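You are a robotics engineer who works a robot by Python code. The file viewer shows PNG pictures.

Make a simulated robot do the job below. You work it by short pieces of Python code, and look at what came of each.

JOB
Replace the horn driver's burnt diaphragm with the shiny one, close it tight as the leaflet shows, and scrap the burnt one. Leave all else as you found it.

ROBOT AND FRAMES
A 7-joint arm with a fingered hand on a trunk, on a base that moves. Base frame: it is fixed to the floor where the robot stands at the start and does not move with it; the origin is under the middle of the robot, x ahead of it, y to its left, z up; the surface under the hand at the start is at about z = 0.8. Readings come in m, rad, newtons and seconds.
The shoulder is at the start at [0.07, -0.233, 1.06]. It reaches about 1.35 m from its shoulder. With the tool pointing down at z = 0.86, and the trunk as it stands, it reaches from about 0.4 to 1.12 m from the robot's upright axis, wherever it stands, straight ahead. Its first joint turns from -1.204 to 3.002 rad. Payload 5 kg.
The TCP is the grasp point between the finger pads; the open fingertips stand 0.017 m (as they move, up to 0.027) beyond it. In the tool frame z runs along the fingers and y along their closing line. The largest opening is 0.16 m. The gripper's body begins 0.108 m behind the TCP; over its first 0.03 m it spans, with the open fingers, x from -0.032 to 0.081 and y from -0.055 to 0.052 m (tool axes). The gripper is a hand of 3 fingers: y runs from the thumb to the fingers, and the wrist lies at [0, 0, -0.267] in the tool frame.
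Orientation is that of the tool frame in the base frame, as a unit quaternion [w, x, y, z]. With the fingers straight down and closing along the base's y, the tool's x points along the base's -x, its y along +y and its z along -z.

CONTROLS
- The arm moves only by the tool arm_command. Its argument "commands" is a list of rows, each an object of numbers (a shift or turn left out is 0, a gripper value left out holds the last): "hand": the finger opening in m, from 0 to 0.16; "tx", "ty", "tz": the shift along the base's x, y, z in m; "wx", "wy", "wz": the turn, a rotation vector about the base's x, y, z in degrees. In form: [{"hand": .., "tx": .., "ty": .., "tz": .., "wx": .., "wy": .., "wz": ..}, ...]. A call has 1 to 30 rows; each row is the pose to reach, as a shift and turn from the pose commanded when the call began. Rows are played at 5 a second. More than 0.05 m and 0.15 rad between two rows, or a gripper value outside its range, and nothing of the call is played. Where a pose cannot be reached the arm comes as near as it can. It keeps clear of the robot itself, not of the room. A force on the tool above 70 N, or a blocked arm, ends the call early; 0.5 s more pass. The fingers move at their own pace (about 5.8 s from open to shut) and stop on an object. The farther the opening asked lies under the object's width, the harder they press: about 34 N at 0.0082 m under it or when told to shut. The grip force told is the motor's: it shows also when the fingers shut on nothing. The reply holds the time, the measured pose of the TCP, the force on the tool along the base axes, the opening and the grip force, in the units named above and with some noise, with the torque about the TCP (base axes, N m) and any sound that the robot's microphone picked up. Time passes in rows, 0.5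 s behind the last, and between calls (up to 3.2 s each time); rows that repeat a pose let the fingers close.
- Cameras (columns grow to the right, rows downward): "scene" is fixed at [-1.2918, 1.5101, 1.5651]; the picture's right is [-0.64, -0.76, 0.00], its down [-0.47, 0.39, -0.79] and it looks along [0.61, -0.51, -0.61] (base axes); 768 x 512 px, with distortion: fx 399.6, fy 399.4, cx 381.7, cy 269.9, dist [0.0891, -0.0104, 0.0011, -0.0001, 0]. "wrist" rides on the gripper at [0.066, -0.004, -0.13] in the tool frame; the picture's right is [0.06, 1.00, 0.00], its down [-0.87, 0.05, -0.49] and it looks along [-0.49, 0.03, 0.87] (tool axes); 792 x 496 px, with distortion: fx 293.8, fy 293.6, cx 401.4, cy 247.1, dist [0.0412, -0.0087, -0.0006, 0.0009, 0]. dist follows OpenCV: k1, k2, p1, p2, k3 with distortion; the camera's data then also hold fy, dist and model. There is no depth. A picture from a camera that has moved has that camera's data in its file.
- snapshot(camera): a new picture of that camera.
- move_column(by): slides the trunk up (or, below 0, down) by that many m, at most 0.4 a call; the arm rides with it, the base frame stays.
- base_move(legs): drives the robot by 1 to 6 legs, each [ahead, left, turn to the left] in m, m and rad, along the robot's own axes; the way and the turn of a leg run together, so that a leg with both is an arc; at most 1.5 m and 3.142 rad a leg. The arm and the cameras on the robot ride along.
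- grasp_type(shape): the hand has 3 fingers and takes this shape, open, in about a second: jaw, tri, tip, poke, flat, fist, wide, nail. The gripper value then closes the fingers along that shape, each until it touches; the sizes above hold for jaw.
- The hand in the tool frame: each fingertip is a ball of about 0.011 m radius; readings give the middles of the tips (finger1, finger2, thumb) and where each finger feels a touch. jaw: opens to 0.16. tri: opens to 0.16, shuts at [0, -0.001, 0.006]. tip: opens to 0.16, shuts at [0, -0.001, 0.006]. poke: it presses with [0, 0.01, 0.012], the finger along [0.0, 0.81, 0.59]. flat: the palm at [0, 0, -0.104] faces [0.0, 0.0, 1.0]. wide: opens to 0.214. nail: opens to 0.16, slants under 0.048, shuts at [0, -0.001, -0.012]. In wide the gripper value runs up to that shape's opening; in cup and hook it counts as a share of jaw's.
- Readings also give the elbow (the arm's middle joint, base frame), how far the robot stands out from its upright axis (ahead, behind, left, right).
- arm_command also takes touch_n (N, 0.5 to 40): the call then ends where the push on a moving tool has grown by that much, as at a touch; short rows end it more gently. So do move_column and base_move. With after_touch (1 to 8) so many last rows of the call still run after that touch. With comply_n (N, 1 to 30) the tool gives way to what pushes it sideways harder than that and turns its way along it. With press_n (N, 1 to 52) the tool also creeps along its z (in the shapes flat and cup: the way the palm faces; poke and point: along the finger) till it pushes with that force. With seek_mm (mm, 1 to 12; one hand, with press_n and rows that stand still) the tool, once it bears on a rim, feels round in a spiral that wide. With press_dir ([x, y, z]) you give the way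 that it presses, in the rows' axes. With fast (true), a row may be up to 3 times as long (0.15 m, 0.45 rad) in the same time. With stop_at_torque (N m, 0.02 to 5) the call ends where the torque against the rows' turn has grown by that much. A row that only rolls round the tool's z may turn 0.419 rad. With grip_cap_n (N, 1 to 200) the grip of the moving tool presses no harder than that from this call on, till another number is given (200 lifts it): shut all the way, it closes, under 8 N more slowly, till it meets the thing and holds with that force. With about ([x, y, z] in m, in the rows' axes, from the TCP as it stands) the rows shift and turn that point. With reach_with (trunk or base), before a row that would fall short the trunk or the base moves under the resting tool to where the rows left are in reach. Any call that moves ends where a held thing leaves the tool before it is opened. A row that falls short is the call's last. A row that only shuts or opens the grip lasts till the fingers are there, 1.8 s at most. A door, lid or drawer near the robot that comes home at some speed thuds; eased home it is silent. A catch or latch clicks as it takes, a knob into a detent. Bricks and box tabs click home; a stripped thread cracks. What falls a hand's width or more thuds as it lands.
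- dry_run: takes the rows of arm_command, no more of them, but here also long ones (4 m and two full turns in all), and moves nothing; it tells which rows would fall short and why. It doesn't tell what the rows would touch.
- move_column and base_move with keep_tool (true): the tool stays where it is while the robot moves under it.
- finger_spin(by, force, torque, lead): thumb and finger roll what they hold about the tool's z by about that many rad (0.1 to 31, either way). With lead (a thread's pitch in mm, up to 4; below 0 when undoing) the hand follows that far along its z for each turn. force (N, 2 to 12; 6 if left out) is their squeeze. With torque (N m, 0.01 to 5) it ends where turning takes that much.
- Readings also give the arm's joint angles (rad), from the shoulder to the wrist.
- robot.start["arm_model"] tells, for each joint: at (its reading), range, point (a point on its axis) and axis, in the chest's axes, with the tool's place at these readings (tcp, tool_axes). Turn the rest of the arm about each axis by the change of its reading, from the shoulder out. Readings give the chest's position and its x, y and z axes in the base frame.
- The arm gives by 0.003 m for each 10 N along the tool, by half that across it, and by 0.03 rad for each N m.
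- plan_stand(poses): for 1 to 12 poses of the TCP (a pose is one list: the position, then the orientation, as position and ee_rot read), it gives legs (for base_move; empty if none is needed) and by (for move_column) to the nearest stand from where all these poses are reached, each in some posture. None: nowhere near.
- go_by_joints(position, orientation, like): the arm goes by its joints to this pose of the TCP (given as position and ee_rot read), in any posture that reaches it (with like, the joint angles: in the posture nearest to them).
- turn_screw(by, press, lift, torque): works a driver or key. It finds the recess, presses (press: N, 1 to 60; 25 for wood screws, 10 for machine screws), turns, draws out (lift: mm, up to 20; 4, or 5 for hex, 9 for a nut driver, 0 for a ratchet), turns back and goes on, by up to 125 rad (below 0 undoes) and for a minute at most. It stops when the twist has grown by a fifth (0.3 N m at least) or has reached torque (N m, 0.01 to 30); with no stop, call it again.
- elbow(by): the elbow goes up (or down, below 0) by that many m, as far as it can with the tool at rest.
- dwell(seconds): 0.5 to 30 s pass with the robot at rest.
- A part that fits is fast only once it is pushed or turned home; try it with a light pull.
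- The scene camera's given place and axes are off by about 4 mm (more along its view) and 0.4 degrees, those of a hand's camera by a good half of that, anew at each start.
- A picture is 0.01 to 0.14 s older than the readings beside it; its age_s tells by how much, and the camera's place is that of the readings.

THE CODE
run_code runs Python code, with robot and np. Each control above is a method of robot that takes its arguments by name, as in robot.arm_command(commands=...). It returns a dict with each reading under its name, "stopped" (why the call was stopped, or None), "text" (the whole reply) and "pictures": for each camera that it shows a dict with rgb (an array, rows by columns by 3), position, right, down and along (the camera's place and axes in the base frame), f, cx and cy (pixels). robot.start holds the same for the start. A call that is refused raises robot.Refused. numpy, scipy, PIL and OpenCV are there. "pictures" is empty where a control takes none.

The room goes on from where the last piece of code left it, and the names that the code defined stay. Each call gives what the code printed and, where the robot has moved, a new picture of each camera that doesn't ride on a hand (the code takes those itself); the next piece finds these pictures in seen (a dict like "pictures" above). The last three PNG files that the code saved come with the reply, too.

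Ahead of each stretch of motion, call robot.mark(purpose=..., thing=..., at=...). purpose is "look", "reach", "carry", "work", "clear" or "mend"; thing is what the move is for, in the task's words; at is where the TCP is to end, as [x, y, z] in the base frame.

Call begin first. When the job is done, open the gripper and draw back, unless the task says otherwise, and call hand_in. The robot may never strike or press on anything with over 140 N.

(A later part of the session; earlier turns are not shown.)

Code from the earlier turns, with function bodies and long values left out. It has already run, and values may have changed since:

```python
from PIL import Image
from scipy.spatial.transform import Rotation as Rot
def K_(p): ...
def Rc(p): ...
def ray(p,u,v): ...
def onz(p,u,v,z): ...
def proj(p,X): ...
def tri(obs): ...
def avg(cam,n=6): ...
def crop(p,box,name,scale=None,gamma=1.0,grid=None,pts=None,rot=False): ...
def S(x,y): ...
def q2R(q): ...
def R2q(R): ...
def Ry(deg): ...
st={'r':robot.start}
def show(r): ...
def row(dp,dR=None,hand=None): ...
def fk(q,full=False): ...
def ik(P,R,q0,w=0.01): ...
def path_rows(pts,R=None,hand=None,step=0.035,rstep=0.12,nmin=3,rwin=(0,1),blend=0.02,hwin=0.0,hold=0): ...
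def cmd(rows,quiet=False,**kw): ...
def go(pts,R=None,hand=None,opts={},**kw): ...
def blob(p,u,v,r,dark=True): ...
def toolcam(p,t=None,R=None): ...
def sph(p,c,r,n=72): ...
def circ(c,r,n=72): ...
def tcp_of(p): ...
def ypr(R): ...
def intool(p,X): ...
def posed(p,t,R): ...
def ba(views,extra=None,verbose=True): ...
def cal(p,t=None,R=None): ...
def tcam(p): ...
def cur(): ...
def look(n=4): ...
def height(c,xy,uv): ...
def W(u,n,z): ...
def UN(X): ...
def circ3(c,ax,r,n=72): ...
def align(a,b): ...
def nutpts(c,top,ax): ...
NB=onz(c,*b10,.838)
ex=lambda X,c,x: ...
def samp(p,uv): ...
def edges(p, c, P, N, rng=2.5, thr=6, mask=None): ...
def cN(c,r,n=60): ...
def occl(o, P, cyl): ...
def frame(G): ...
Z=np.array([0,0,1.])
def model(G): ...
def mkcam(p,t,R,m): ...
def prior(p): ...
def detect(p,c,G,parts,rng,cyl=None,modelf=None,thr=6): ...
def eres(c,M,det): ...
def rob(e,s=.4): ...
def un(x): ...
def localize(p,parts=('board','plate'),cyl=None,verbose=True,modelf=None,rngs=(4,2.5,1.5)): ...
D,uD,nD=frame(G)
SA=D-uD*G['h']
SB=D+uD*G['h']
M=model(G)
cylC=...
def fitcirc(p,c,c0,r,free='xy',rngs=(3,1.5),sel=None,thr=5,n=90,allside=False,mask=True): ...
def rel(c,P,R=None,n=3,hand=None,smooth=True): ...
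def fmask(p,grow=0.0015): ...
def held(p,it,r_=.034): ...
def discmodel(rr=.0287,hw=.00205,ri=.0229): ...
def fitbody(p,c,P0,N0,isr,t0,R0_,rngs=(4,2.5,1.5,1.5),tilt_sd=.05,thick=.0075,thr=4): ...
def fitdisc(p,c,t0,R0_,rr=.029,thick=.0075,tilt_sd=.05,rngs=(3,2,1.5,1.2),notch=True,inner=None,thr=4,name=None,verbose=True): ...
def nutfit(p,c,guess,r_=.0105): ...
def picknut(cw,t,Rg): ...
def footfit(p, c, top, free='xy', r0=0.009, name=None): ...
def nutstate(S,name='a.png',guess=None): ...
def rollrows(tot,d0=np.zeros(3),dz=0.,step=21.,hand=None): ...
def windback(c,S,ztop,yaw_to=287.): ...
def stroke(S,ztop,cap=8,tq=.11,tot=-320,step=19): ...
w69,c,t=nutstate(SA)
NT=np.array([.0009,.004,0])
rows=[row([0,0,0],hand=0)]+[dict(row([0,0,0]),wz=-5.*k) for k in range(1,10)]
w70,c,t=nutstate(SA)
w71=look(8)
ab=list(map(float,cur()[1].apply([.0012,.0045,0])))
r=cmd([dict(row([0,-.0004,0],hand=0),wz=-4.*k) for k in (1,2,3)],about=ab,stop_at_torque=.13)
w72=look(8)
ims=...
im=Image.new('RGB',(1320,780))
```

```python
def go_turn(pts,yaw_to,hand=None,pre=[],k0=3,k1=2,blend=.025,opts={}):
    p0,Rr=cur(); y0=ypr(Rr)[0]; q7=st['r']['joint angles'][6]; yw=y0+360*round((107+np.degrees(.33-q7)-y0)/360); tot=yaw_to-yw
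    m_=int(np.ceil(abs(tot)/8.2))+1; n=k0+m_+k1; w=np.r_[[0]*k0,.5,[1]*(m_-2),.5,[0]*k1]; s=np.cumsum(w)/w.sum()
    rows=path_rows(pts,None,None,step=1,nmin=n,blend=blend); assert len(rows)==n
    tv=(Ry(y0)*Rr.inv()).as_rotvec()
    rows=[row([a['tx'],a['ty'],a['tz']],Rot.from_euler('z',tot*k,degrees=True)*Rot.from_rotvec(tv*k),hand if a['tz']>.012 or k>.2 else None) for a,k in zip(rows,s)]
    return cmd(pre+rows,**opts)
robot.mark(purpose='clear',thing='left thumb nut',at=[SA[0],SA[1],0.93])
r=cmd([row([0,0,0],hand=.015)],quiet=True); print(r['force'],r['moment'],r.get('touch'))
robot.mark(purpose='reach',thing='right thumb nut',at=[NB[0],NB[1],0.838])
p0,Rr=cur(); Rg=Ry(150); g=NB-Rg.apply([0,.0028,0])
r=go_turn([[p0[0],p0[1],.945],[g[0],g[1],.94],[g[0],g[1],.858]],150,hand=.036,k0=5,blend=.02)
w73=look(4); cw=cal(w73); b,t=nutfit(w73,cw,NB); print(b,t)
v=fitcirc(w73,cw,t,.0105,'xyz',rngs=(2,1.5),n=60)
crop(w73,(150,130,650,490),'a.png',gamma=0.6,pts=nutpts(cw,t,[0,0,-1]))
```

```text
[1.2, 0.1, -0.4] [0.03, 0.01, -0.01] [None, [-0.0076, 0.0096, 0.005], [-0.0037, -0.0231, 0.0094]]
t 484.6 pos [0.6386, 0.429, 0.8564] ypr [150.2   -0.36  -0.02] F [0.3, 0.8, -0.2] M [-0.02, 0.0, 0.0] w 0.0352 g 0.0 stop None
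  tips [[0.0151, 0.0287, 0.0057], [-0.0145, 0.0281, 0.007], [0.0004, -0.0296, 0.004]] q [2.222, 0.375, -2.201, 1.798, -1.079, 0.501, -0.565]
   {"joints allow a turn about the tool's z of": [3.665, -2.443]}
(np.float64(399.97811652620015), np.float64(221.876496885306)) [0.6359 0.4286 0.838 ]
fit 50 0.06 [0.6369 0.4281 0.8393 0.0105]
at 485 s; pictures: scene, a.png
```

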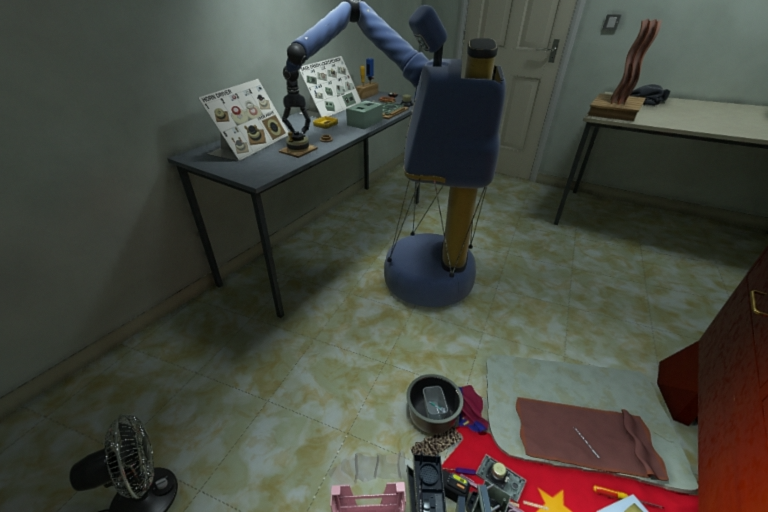

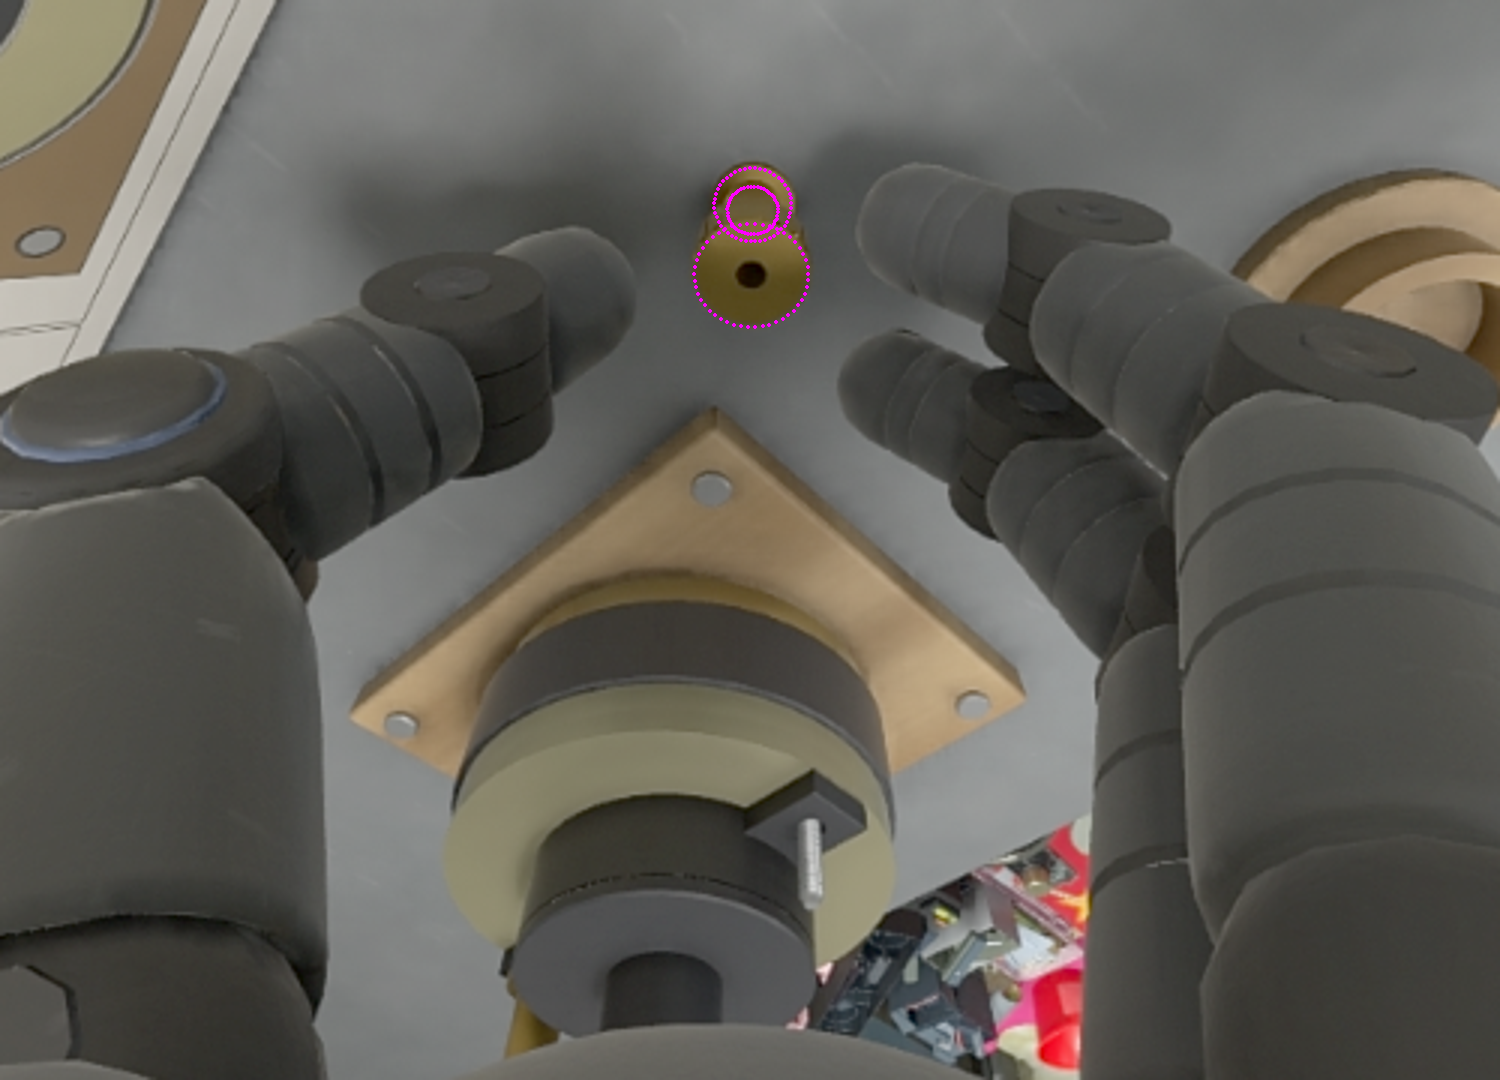

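```python
t=(t+v[:3])/2
r=picknut(cw,t,Ry(150))
w74=look(4); t74=tcam(w74); b=blob(w74,*proj(t74,[0,.003,-.0005])[0],8); itN=onz(t74,*b,-.0005); print(b,itN)
cw=cal(w74); ft=footfit(w74,cw,cw['tcp']+cw['R'].apply(itN))
assert all(x_ is not None for x_ in r['touch']) and np.linalg.norm(itN-[.0004,.0036,-.0005])<.002
robot.mark(purpose='carry',thing='right thumb nut',at=[SB[0],SB[1],0.909])
p0,Rr=cur(); Rt=Ry(287); tgt=SB+Z*.926-Rt.apply(itN-[0,.0006,0])
r=go_turn([[p0[0],p0[1],.945],[tgt[0],tgt[1],.945],tgt],287,k0=4,blend=.02)
w75=look(6); cylN=cylC+[(*SB[:2],.014,.87,.926),(*SA[:2],.014,.87,.906)]
c=localize(w75,cyl=cylN); w75['c']=c
b,t=nutfit(w75,c,c['tcp']+c['R'].apply(itN)); v=fitcirc(w75,c,t,.0105,'xyz',rngs=(2,1.5),n=60,mask=False,sel=lambda P,N,uv:abs(N@c['R'].apply([1,0,0]))>.55)
ft=footfit(w75,c,t,name='a.png'); print('top',UN(t),UN(v[:3]),'foot',UN(ft[:3]),UN(SB))
crop(w75,(260,0,540,280),'b.png',gamma=.6,pts=np.vstack([proj(c,M[k][0]) for k in('board','plate','A')]+[proj(c,[SB+Z*.8825])]))
```

```text
fit 51 0.1 [0.6365 0.4272 0.8378 0.0105]
[ 0.0017  0.0028 -0.0012] [ 0.0015  0.0029 -0.0003]
t 487.6 pos [0.6386, 0.4305, 0.838] ypr [150.09   0.     0.  ] F [-0.8, -0.4, 0.6] M [0.04, -0.03, 0.01] w 0.0097 g 5.7 stop None
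  tips [[0.0142, 0.0127, 0.006], [-0.0149, 0.0145, 0.0063], [0.001, -0.0167, 0.0056]] q [2.197, 0.37, -2.206, 1.798, -1.073, 0.476, -0.56]
   {'mean force': [-0.01, -0.24, 0.37], 'touch': [[0.0085, 0.0065, 0.0059], [-0.0089, 0.0075, 0.0055], [-0.0004, -0.0068, 0.0057]], "joints allow a turn about the tool's z of": [3.665, -2.618]}
(np.float64(401.5877306695135), np.float64(237.32076406893398)) [-0.0003  0.0024 -0.0005]
 foot 19 0.23 r 0.009 foot-top in tool [0.0005 0.0003 0.038 ]
t 492.7 pos [0.5231, 0.4681, 0.9247] ypr [-73.33   0.71   0.19] F [0.6, 0.3, -0.2] M [-0.01, 0.0, -0.02] w 0.0098 g 6.8 stop None
  tips [[0.0142, 0.0127, 0.006], [-0.0149, 0.0134, 0.0058], [-0.0001, -0.0168, 0.0043]] q [2.438, 0.187, -2.281, 1.873, -0.833, 0.66, -2.672]
   {'touch': [[0.0084, 0.0068, 0.0051], [-0.0093, 0.0081, 0.006], [0.0001, -0.0068, 0.0053]], "joints allow a turn about the tool's z of": [5.76, -0.349]}
loc 90 0.1 [-0.58 -0.75  0.93  0.09 -0.19 -0.66] tcp [0.5227 0.4676 0.9262] [-73.31   0.53   0.11]
fit 36 0.09 [0.5252 0.4681 0.9267 0.0105]
 foot 15 0.15 r 0.009 foot-top in tool [-0.0012 -0.0006  0.038 ]
top [0.0453 0.0013 0.9267] [0.0456 0.0014 0.9267] foot [0.0462 0.0007 0.8887] [ 0.0439 -0.      0.    ]
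at 493 s; pictures: scene, a.png, b.png
```

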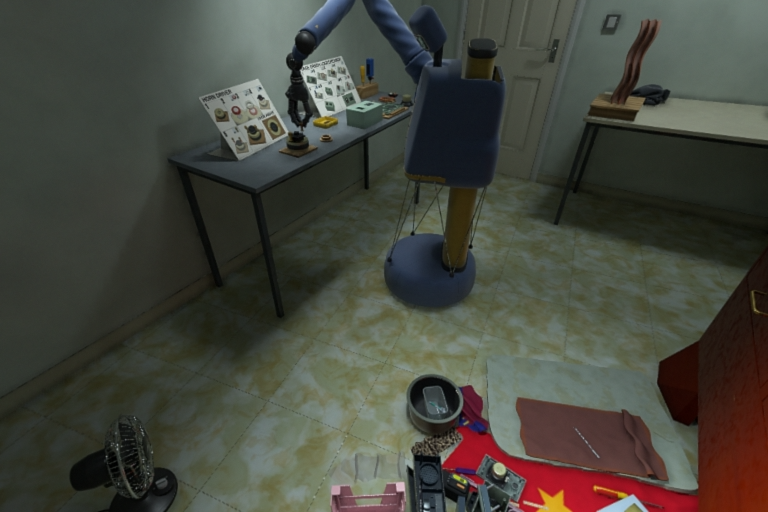

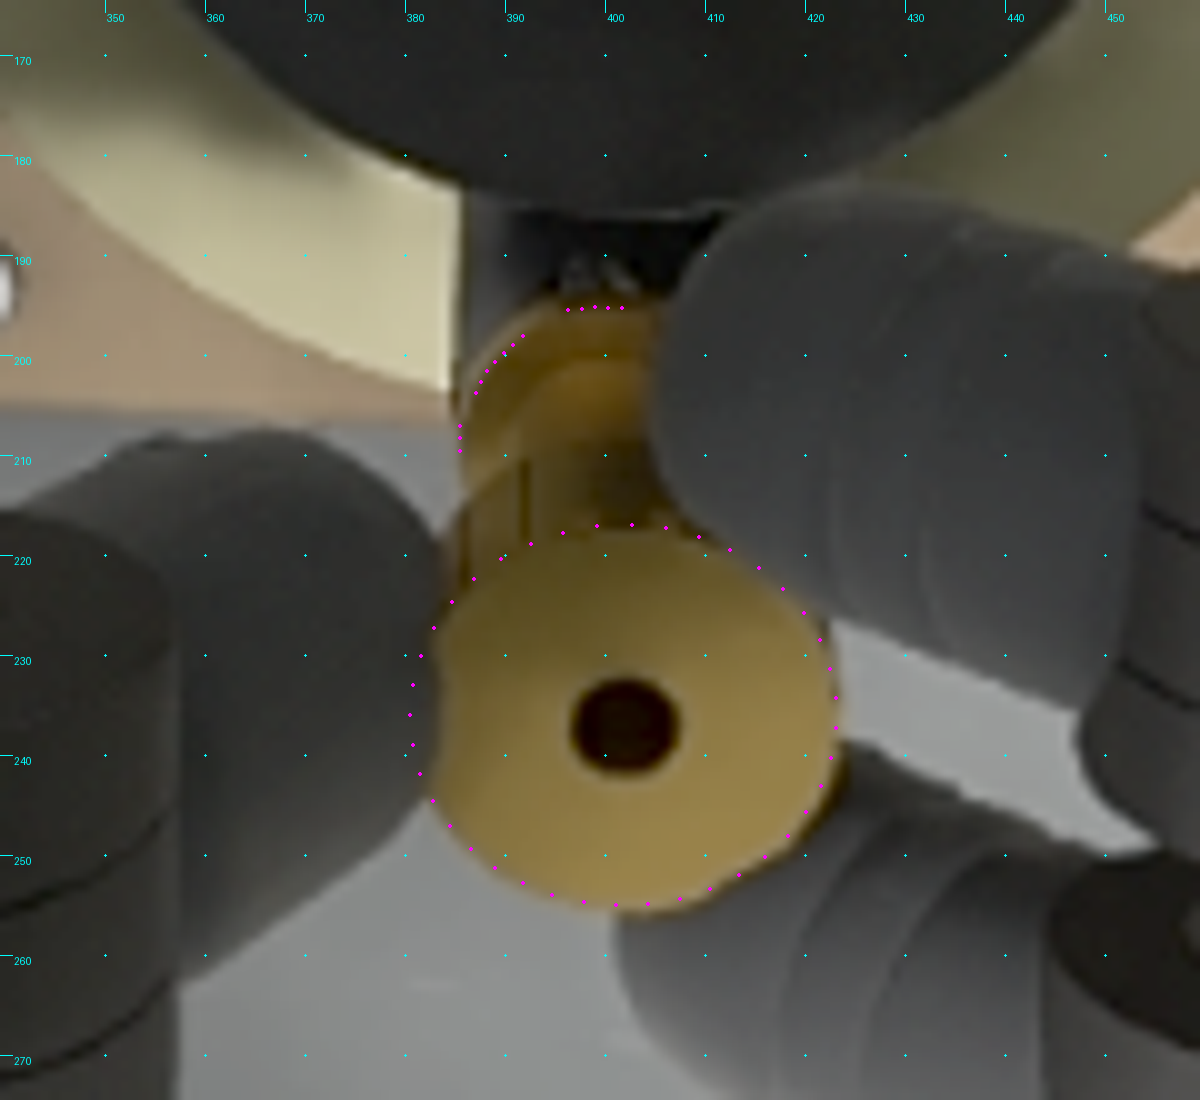

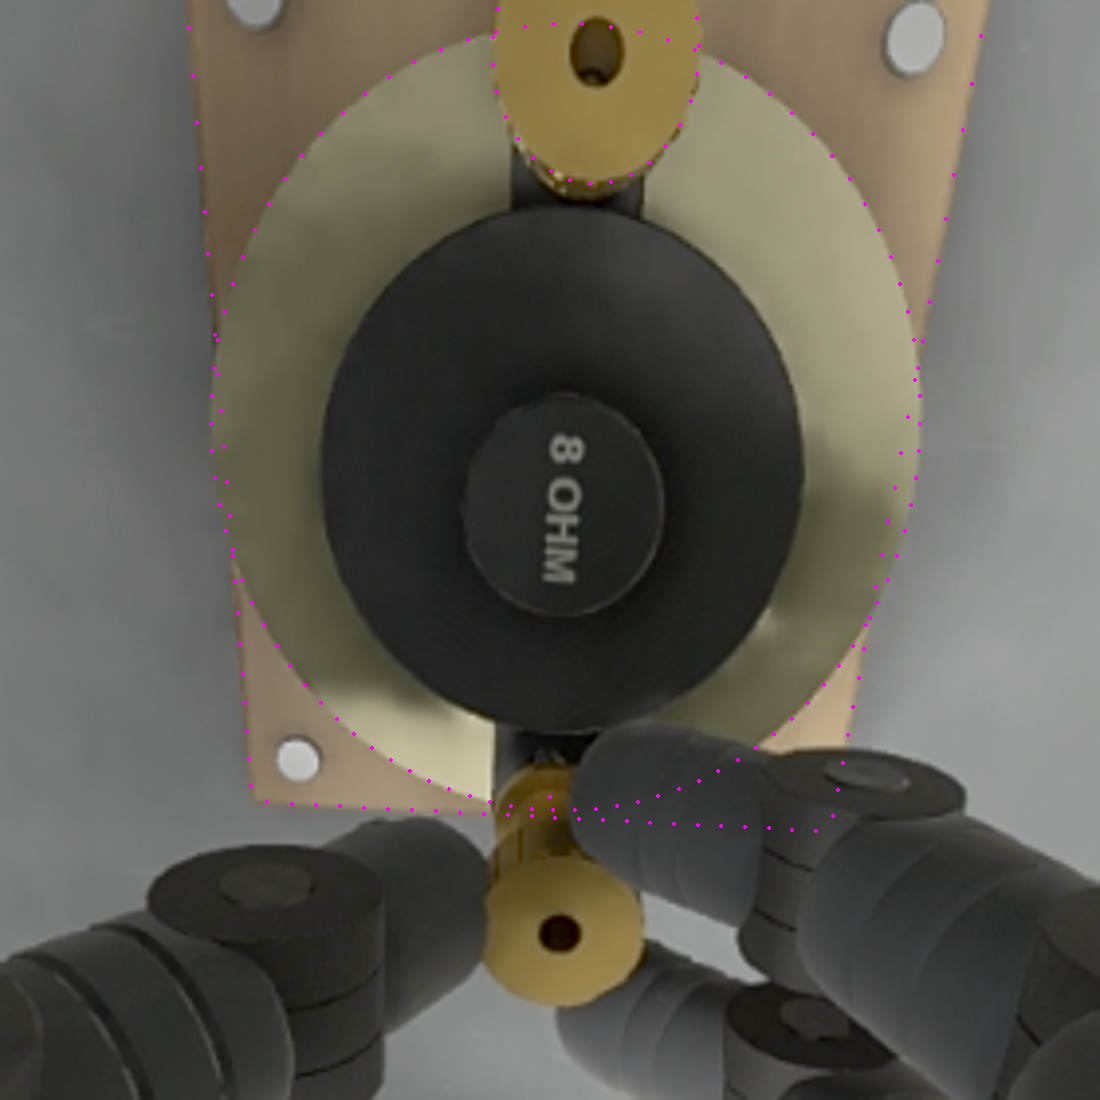

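```python
d=-uD*.0015-nD*.0008
r=cmd([row(d+[0,0,-z]) for z in np.arange(.001,.0225,.00125)],touch_n=2.5)
w76,c,t=nutstate(SB)
```

```text
t 496.7 pos [0.5225, 0.4697, 0.9055] ypr [-73.33   0.71   0.19] F [-0.2, 1.9, 0.8] M [-0.02, 0.03, 0.02] w 0.0088 g 8.2 stop stopped in row 17: the force on the tool changed by as much as was asked; the commanded pose now lies on the row's line, as far along as the tool got
  tips [[0.0142, 0.0127, 0.006], [-0.0149, 0.0134, 0.0058], [-0.0001, -0.0168, 0.0043]] q [2.414, 0.185, -2.281, 1.883, -0.826, 0.628, -2.662]
   {'touch': [[0.0087, 0.0068, 0.0057], [-0.0097, 0.007, 0.0062], [0.0001, -0.0069, 0.0046]], "joints allow a turn about the tool's z of": [5.76, -0.349], 'stopped in row 17': "the force on the tool changed by as much as was asked; the commanded pose now lies on the row's line, as far along as the tool got"}
loc 75 0.13 [-0.06 -0.46  0.93 -0.11 -0.61 -0.95] tcp [0.5211 0.4684 0.9072] [-73.33   0.52   0.09]
top [ 0.0444 -0.0001  0.9077] height on axis (np.float64(0.908772077609853), array([ 0.1894, -0.002 ])) in tool [-0.0002  0.0025 -0.0005]
at 497 s; pictures: scene, a.png
```

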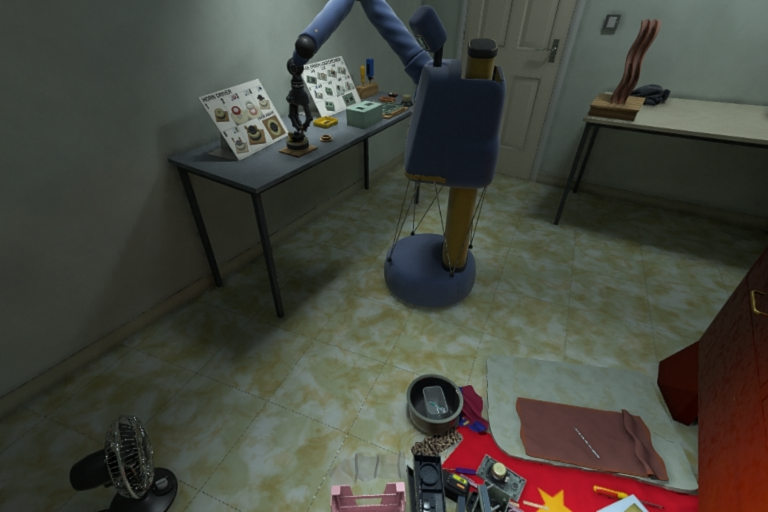

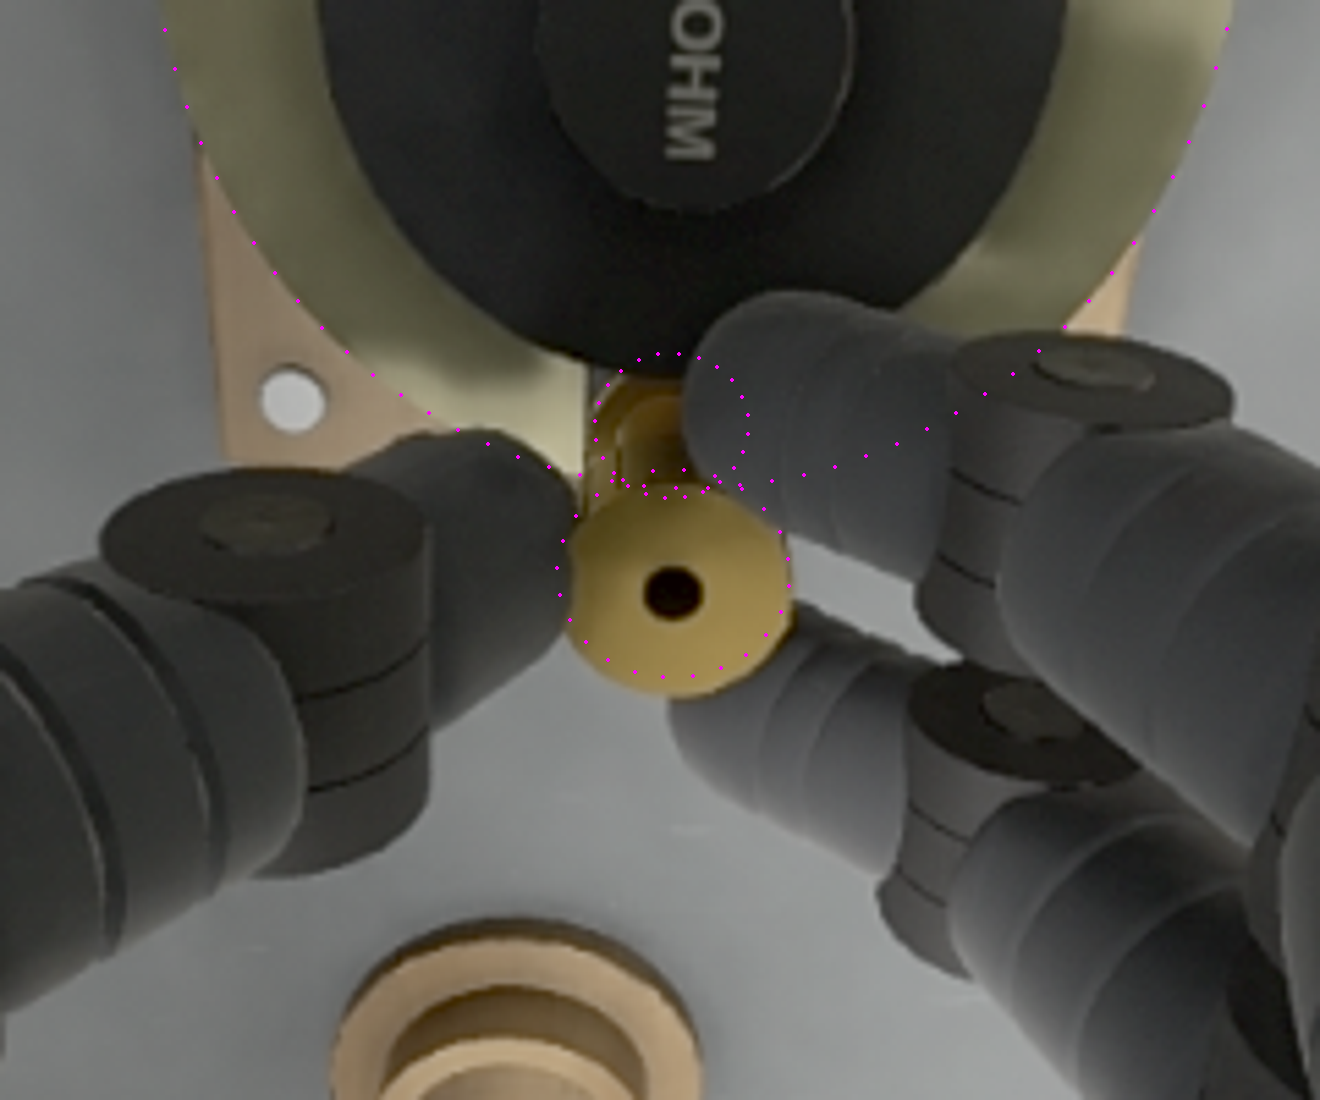

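```python
def windback(c,S,ztop,yaw_to=287.,op=.0245):
    y0=ypr(c['R'])[0]; q7=st['r']['joint angles'][6]
    yw=y0+360*round((107+np.degrees(.33-q7)-y0)/360); tot=yaw_to-yw
    ab=c['R'].apply(NT); d=np.array([S[0],S[1],ztop-.0002])-(c['tcp']+ab)
    tilt=Ry(y0)*c['R'].inv()
    n=int(np.ceil((tot-14)/21)); angs=np.r_[0,np.linspace(4,tot-10,n+1),tot-2,tot]; zs=np.r_[.006,[.012]*(n+1),.006,0]
    rows=[row([0,0,0],None,op)]+[row(d+[0,0,z],Rot.from_euler('z',a,degrees=True)*tilt,op if a<30 else .028) for a,z in zip(angs,zs)]
    return cmd(rows,about=list(map(float,ab)),quiet=True)
robot.mark(purpose='work',thing='right thumb nut',at=[SB[0],SB[1],0.906])
r=cmd(rollrows(-270,np.array([0,.0005,0]),-.0006,step=19),about=list(map(float,c['R'].apply([0.0002,.0025,0]))),stop_at_torque=0.15)
w77,c,t=nutstate(SB)
assert r['stopped'] is None
NT=np.array([.0007,.0036,0])
for zt in (.9082,.9076):
    r=windback(c,SB,zt); assert r['stopped'] is None
    r=stroke(SB,zt,tot=-270)
    w77,c,t=nutstate(SB,guess=SB+Z*(zt-.0006))
    if r['stopped']: break
```

```text
t 500.3 pos [0.5246, 0.4673, 0.9065] ypr [16.91  0.47 -0.05] F [-0.9, -3.5, 0.2] M [-0.06, 0.03, -0.01] w 0.0079 g 7.7 stop None
  tips [[0.0151, 0.0121, 0.0069], [-0.016, 0.0119, 0.0059], [-0.001, -0.0176, 0.0049]] q [2.18, 0.304, -1.95, 1.829, -1.244, 0.518, 1.904]
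   {'touch': [[0.0092, 0.0055, 0.006], [-0.0091, 0.0061, 0.0056], [0.0012, -0.0081, 0.0053]], "joints allow a turn about the tool's z of": [1.047, -5.061]}
loc 46 0.31 [-0.61  0.87 -0.67 -0.55 -0.93  0.19] tcp [0.524  0.4681 0.9064] [16.91  0.33 -0.21]
top [ 0.0437 -0.0001  0.9069] height on axis (np.float64(0.9066841126810506), array([-0.3195, -0.0051])) in tool [ 0.0003  0.0016 -0.0005]
nut in tool [0.0008 0.0032 0.0001] F [0.3, -0.7, -0.6] [-72.97   0.09   0.31]
grip 0.0085 8.3 [-0.05, 0.07, -0.05] [[0.0085, 0.01, 0.0063], [-0.0086, 0.0079, 0.006], [0.0, -0.0065, 0.0042]]
t 510.1 pos [0.5256, 0.4656, 0.9066] ypr [16.8   0.06  0.36] F [1.0, -2.5, 0.7] M [-0.01, -0.01, 0.01] w 0.008 g 8.0 stop None
  tips [[0.015, 0.0149, 0.0051], [-0.0149, 0.0133, 0.0066], [0.0, -0.015, 0.0046]] q [2.18, 0.312, -1.95, 1.843, -1.239, 0.501, 1.916]
   {'touch': [[0.0082, 0.0107, 0.0061], [-0.0073, 0.0089, 0.0058], [0.0016, -0.0048, 0.005]], "joints allow a turn about the tool's z of": [1.047, -5.061]}
loc 54 0.14 [ 0.89  0.12 -0.76 -0.48 -1.   -0.05] tcp [0.5256 0.4661 0.9064] [16.76 -0.21  0.21]
top [ 0.0437 -0.0004  0.9076] height on axis (np.float64(0.9069193033070305), array([-0.369 ,  0.0115])) in tool [ 0.0016  0.0039 -0.0011]
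nut in tool [0.0006 0.0031 0.0008] F [-0.7, 0.0, -0.3] [-72.53   0.29   0.01]
grip 0.0088 5.7 [0.33, -0.02, 0.21] [[0.008, 0.0106, 0.0053], [-0.0094, 0.0091, 0.0072], [0.0012, -0.0053, 0.0052]]
t 520.3 pos [0.5265, 0.4671, 0.9059] ypr [17.02  0.21  0.15] F [4.7, -1.7, 0.1] M [0.01, -0.06, -0.01] w 0.0081 g 8.0 stop None
  tips [[0.0159, 0.0145, 0.005], [-0.0145, 0.0125, 0.0063], [0.0004, -0.0155, 0.0048]] q [2.189, 0.307, -1.958, 1.838, -1.232, 0.515, 1.908]
   {'touch': [[0.0086, 0.0094, 0.0042], [-0.0093, 0.0083, 0.006], [0.0009, -0.0064, 0.0046]], "joints allow a turn about the tool's z of": [1.047, -5.061]}
loc 61 0.24 [-0.88 -0.13 -0.14 -1.2  -0.59  2.29] tcp [0.5251 0.4664 0.9065] [17.1   0.15 -0.06]
top [ 0.0435 -0.0011  0.907 ] height on axis (np.float64(0.9048783965000814), array([-0.8707,  0.0141])) in tool [ 0.0018  0.0037 -0.0005]
at 520 s; pictures: scene, a.png
```

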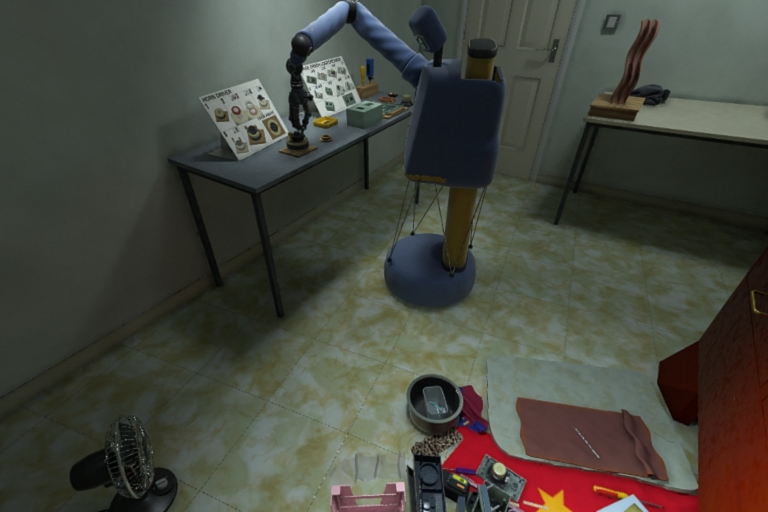

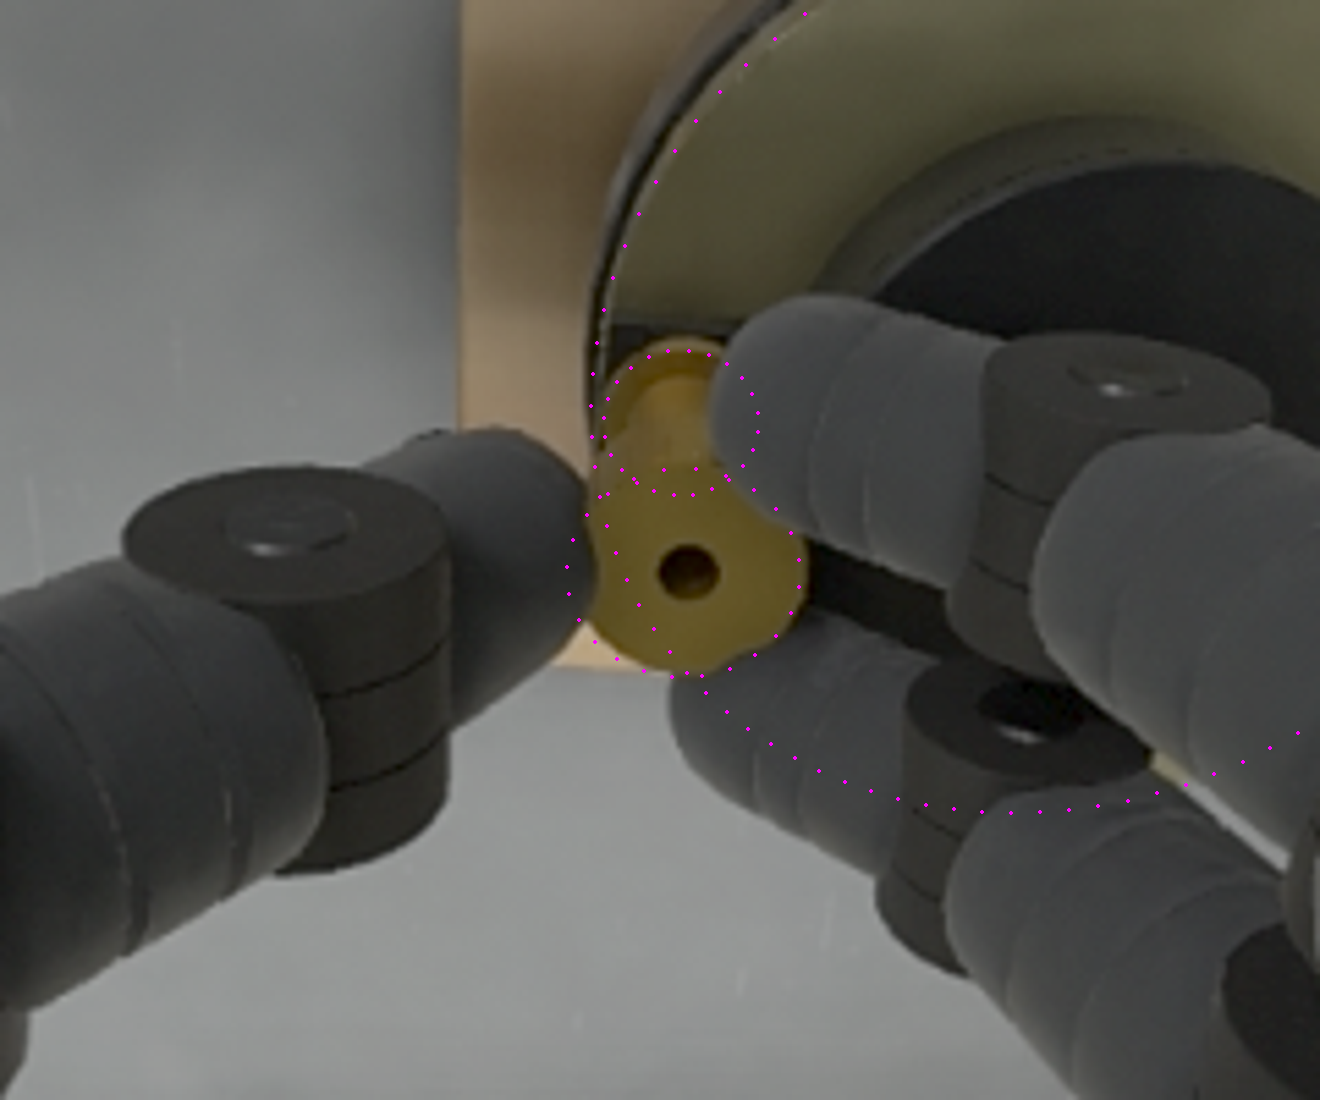

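```python
def preheight(S):
    p=st['pre']; c_=localize(p,cyl=cylC+[(*SA[:2],.014,.87,.912),(*SB[:2],.014,.87,.912)],verbose=False); b,_=nutfit(p,c_,S+Z*.907); h=height(c_,S,np.array(b)); print('height before the stroke',h); return h[0]
preheight(SB)
NT=np.array([.001,.0038,0])
for zt in (.9068,.9062):
    r=windback(cal(w77),SB,zt-.0005); assert r['stopped'] is None
    r=stroke(SB,zt,cap=22,tq=.11,tot=-270,step=14); preheight(SB); print(r['text'].split('chest axes')[1])
    w77,c,t=nutstate(SB,guess=SB+Z*(zt-.0006))
    if r['stopped'] or r['moment'][2]>.09: break
```

```text
height before the stroke (np.float64(0.9080538041975894), array([ 0.1397, -0.004 ]))
nut in tool [0.0018 0.0046 0.0002] F [0.8, 0.0, 0.2] [-72.85   0.    -0.09]
grip 0.0033 11.8 None [[0.0087, 0.0091, 0.0081], [-0.009, 0.0098, 0.0081], [0.0002, -0.0059, 0.006]]
t 531.5 pos [0.5252, 0.4659, 0.9044] ypr [16.91  0.65  0.33] F [2.9, -2.1, -0.4] M [0.02, -0.01, -0.01] w 0.0072 g 21.7 stop None
  tips [[0.0145, 0.0119, 0.0061], [-0.0149, 0.0127, 0.0066], [0.0002, -0.0154, 0.0042]] q [2.189, 0.307, -1.963, 1.838, -1.225, 0.518, 1.909]
   {'touch': [[0.0085, 0.0079, 0.0056], [-0.0095, 0.0076, 0.0062], [0.0009, -0.0074, 0.0042]], "joints allow a turn about the tool's z of": [1.047, -5.061]}
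height before the stroke (np.float64(0.9074657116878705), array([ 0.195 , -0.0056]))
: [[0.7645, 0.6446, -0.0046], [-0.6446, 0.7645, 0.0024], [0.005, 0.0011, 1.0]]
loc 55 0.23 [-0.22  0.52 -0.48 -0.66 -0.43  0.71] tcp [0.5247 0.4665 0.905 ] [16.84  0.39 -0.06]
top [ 0.0438 -0.0007  0.9062] height on axis (np.float64(0.9048275046171074), array([-0.2071,  0.0029])) in tool [ 0.0011  0.0033 -0.0012]
nut in tool [0.0009 0.0036 0.0003] F [0.0, 0.6, 0.8] [-72.58  -0.34   0.01]
grip 0.0081 16.1 [0.8, -0.02, 0.43] [[0.0091, 0.0082, 0.0057], [-0.0088, 0.0077, 0.006], [0.0014, -0.0059, 0.0044]]
t 542.5 pos [0.5251, 0.4655, 0.9043] ypr [17.25  0.08  0.24] F [-0.6, -3.0, -0.1] M [0.03, 0.03, 0.02] w 0.0064 g 22.0 stop None
  tips [[0.0145, 0.0127, 0.0062], [-0.0152, 0.0131, 0.0056], [0.0, -0.0148, 0.0058]] q [2.178, 0.309, -1.948, 1.84, -1.244, 0.503, 1.902]
   {'touch': [[0.0092, 0.0077, 0.0057], [-0.009, 0.009, 0.0056], [0.0008, -0.0064, 0.004]], "joints allow a turn about the tool's z of": [1.047, -5.061]}
height before the stroke (np.float64(0.9069406983289431), array([ 0.3675, -0.0099]))
: [[0.7645, 0.6446, -0.0045], [-0.6446, 0.7645, 0.0026], [0.0051, 0.0009, 1.0]]
loc 56 0.2 [ 0.04  1.24 -0.48  0.22 -0.38 -1.17] tcp [0.5251 0.4662 0.9049] [17.26 -0.03  0.05]
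top [ 0.044  -0.0004  0.9056] height on axis (np.float64(0.9048632679088486), array([ 0.1411, -0.0032])) in tool [ 0.0011  0.0035 -0.0007]
at 543 s; pictures: scene, a.png
```

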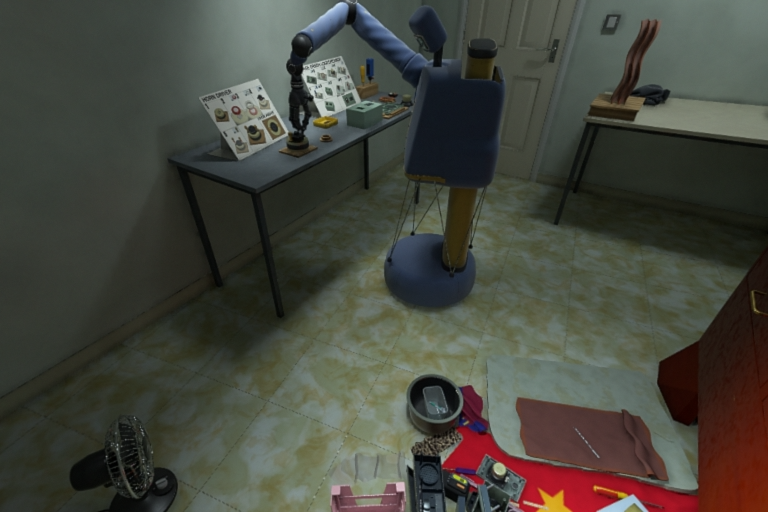

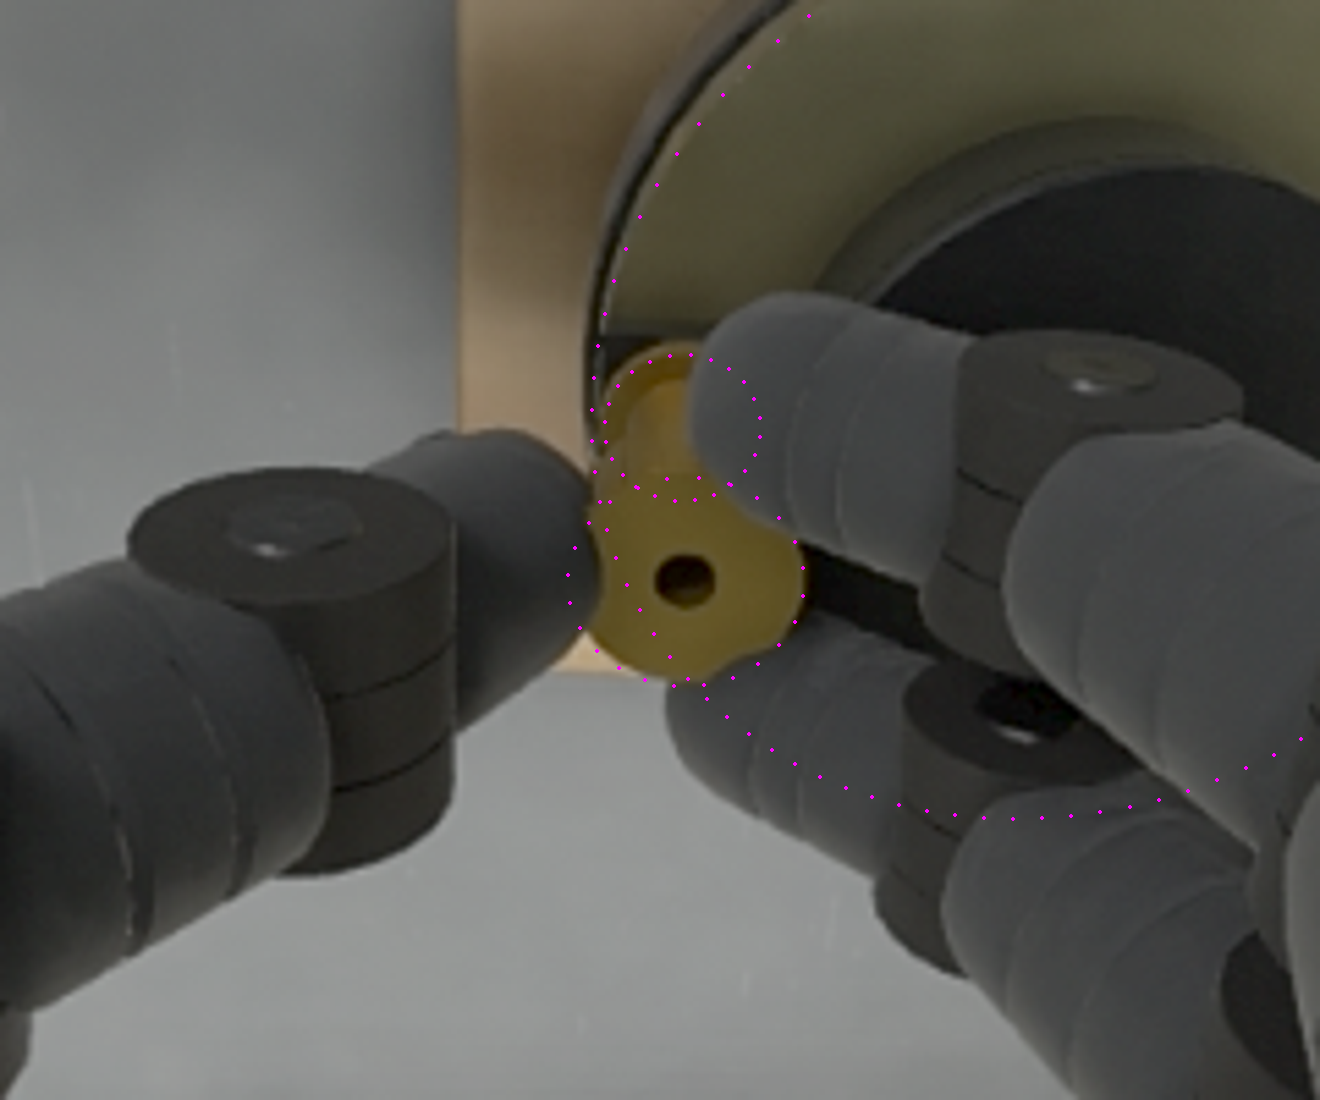

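```python
zt=.9062
r=windback(cal(w77),SB,zt-.0008); assert r['stopped'] is None
r=stroke(SB,zt,cap=34,tq=.2,tot=-220,step=8); preheight(SB); print(r['text'].split('chest axes')[1])
w78,c,t=nutstate(SB,guess=SB+Z*.9058)
```

```text
nut in tool [-0.0002  0.0035 -0.001 ] F [0.1, -0.6, 0.6] [-72.86  -0.25  -0.05]
grip 0.0111 0.1 None [None, [-0.0087, 0.0096, 0.007], [0.0005, -0.0055, 0.0054]]
t 554.0 pos [0.5278, 0.4721, 0.9039] ypr [101.28  -0.1    0.23] F [2.2, 0.2, 0.2] M [-0.11, 0.04, 0.11] w 0.0079 g 33.5 stop stopped in row 25: the torque grew by the amount asked; the commanded pose is now the measured one
  tips [[0.0148, 0.0144, 0.0049], [-0.015, 0.0096, 0.0041], [-0.0003, -0.0126, 0.0035]] q [2.183, 0.3, -1.963, 1.826, -1.23, 0.511, 0.428]
   {'touch': [[0.0093, 0.0107, 0.0051], [-0.0081, 0.0081, 0.0039], [0.0024, -0.0041, 0.003]], "joints allow a turn about the tool's z of": [2.618, -3.665], 'stopped in row 25': 'the torque grew by the amount asked; the commanded pose is now the measured one'}
height before the stroke (np.float64(0.9063284604545797), array([ 0.2238, -0.006 ]))
: [[0.7644, 0.6447, -0.0047], [-0.6447, 0.7644, 0.0024], [0.0052, 0.0012, 1.0]]
stopped in row 25: the torque grew by the amount asked; the commanded pose is now the measured one
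loc 35 0.08 [ 0.35  0.09  0.1  -0.18 -0.37  0.1 ] tcp [0.528  0.4719 0.9042] [101.38  -0.26   0.07]
top [ 0.0438 -0.0006  0.9058] height on axis (np.float64(0.9059200978940349), array([-1.3065,  0.0542])) in tool [ 0.0016  0.0056 -0.0016]
at 554 s; pictures: scene, a.png
```

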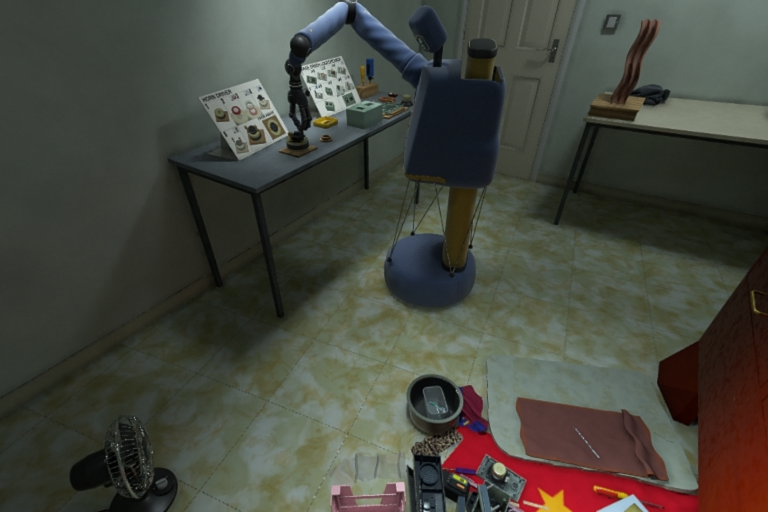

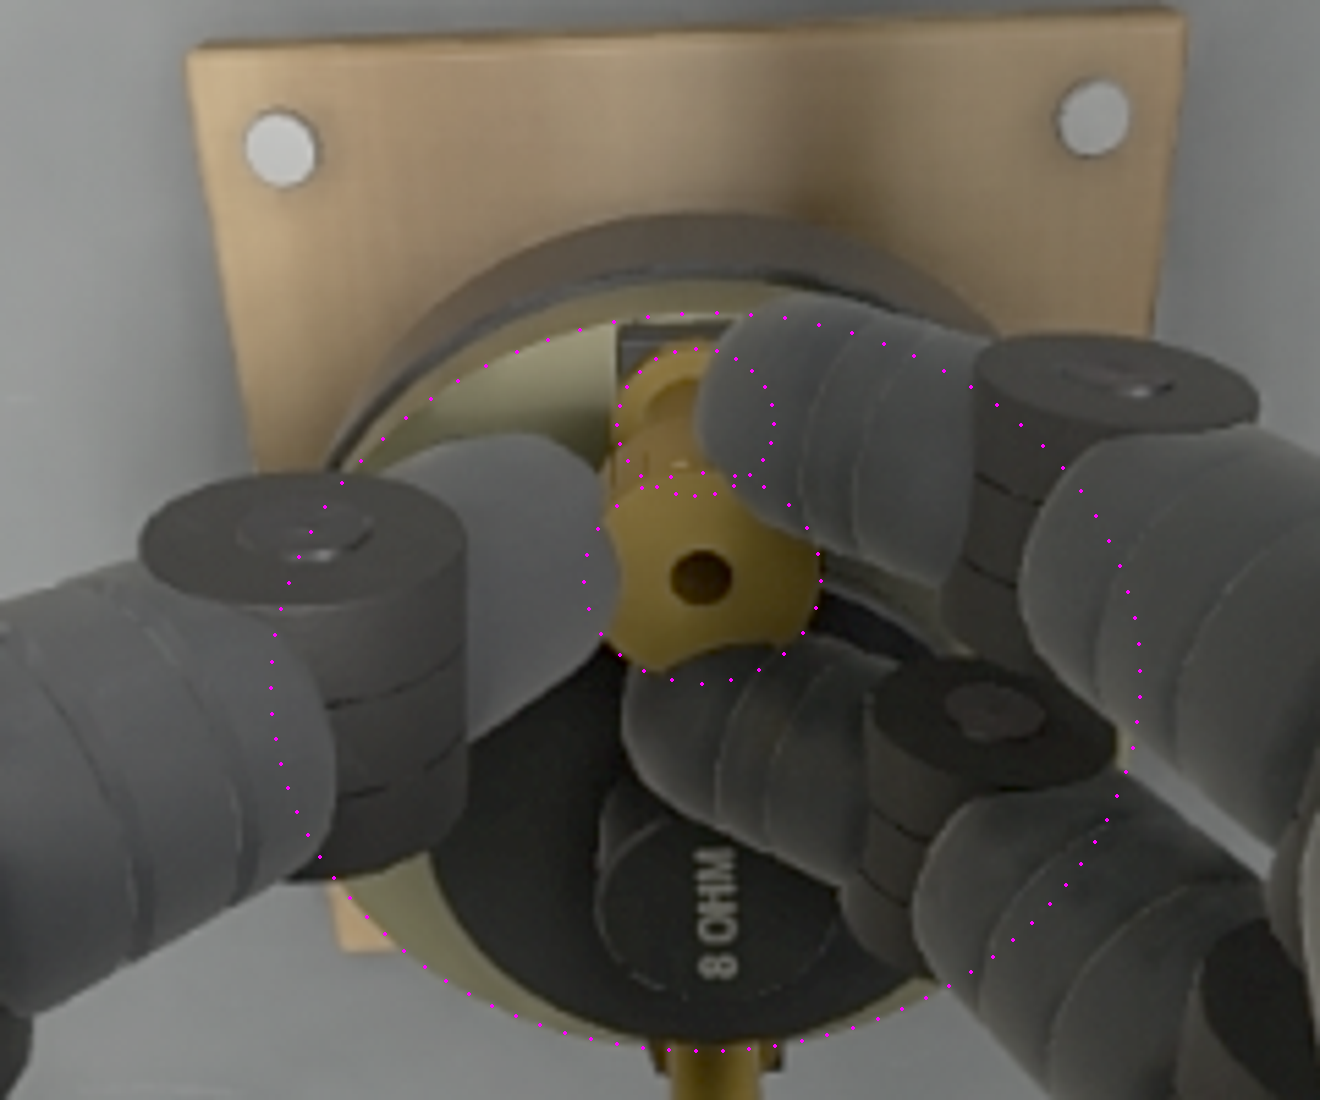

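```python
ab=list(map(float,c['R'].apply([.0014,.0052,0])))
r=cmd([dict(row([.0003,0,0],hand=0),wz=-4.*k) for k in (1,2,3,4)],about=ab,stop_at_torque=.26); print(r['text'].split('chest axes')[1])
w79=look(8)
ims=[Image.fromarray((255*(p_['rgb']/255.*1.5).clip(0,1)**.8).astype(np.uint8)).crop((380,190,435,255)).resize((660,780),Image.BICUBIC) for p_ in(w78,w79)]
im=Image.new('RGB',(1320,780)); [im.paste(a_,(660*i,0)) for i,a_ in enumerate(ims)]; im.save('b.png')
```

```text
t 555.4 pos [0.5298, 0.4704, 0.9037] ypr [85.95 -0.07  0.25] F [1.7, 0.3, 1.4] M [-0.06, 0.03, 0.32] w 0.008 g 34.0 stop None
  tips [[0.0148, 0.0144, 0.0049], [-0.015, 0.0096, 0.0041], [-0.0003, -0.0126, 0.0035]] q [2.201, 0.298, -1.986, 1.831, -1.204, 0.52, 0.707]
   {'touch': [[0.0088, 0.0099, 0.0046], [-0.0076, 0.0063, 0.0047], [0.0015, -0.005, 0.0039]], "joints allow a turn about the tool's z of": [2.269, -3.84]}
: [[0.7645, 0.6446, -0.0047], [-0.6446, 0.7645, 0.0024], [0.0052, 0.0012, 1.0]]
at 555 s; pictures: scene, b.png
```

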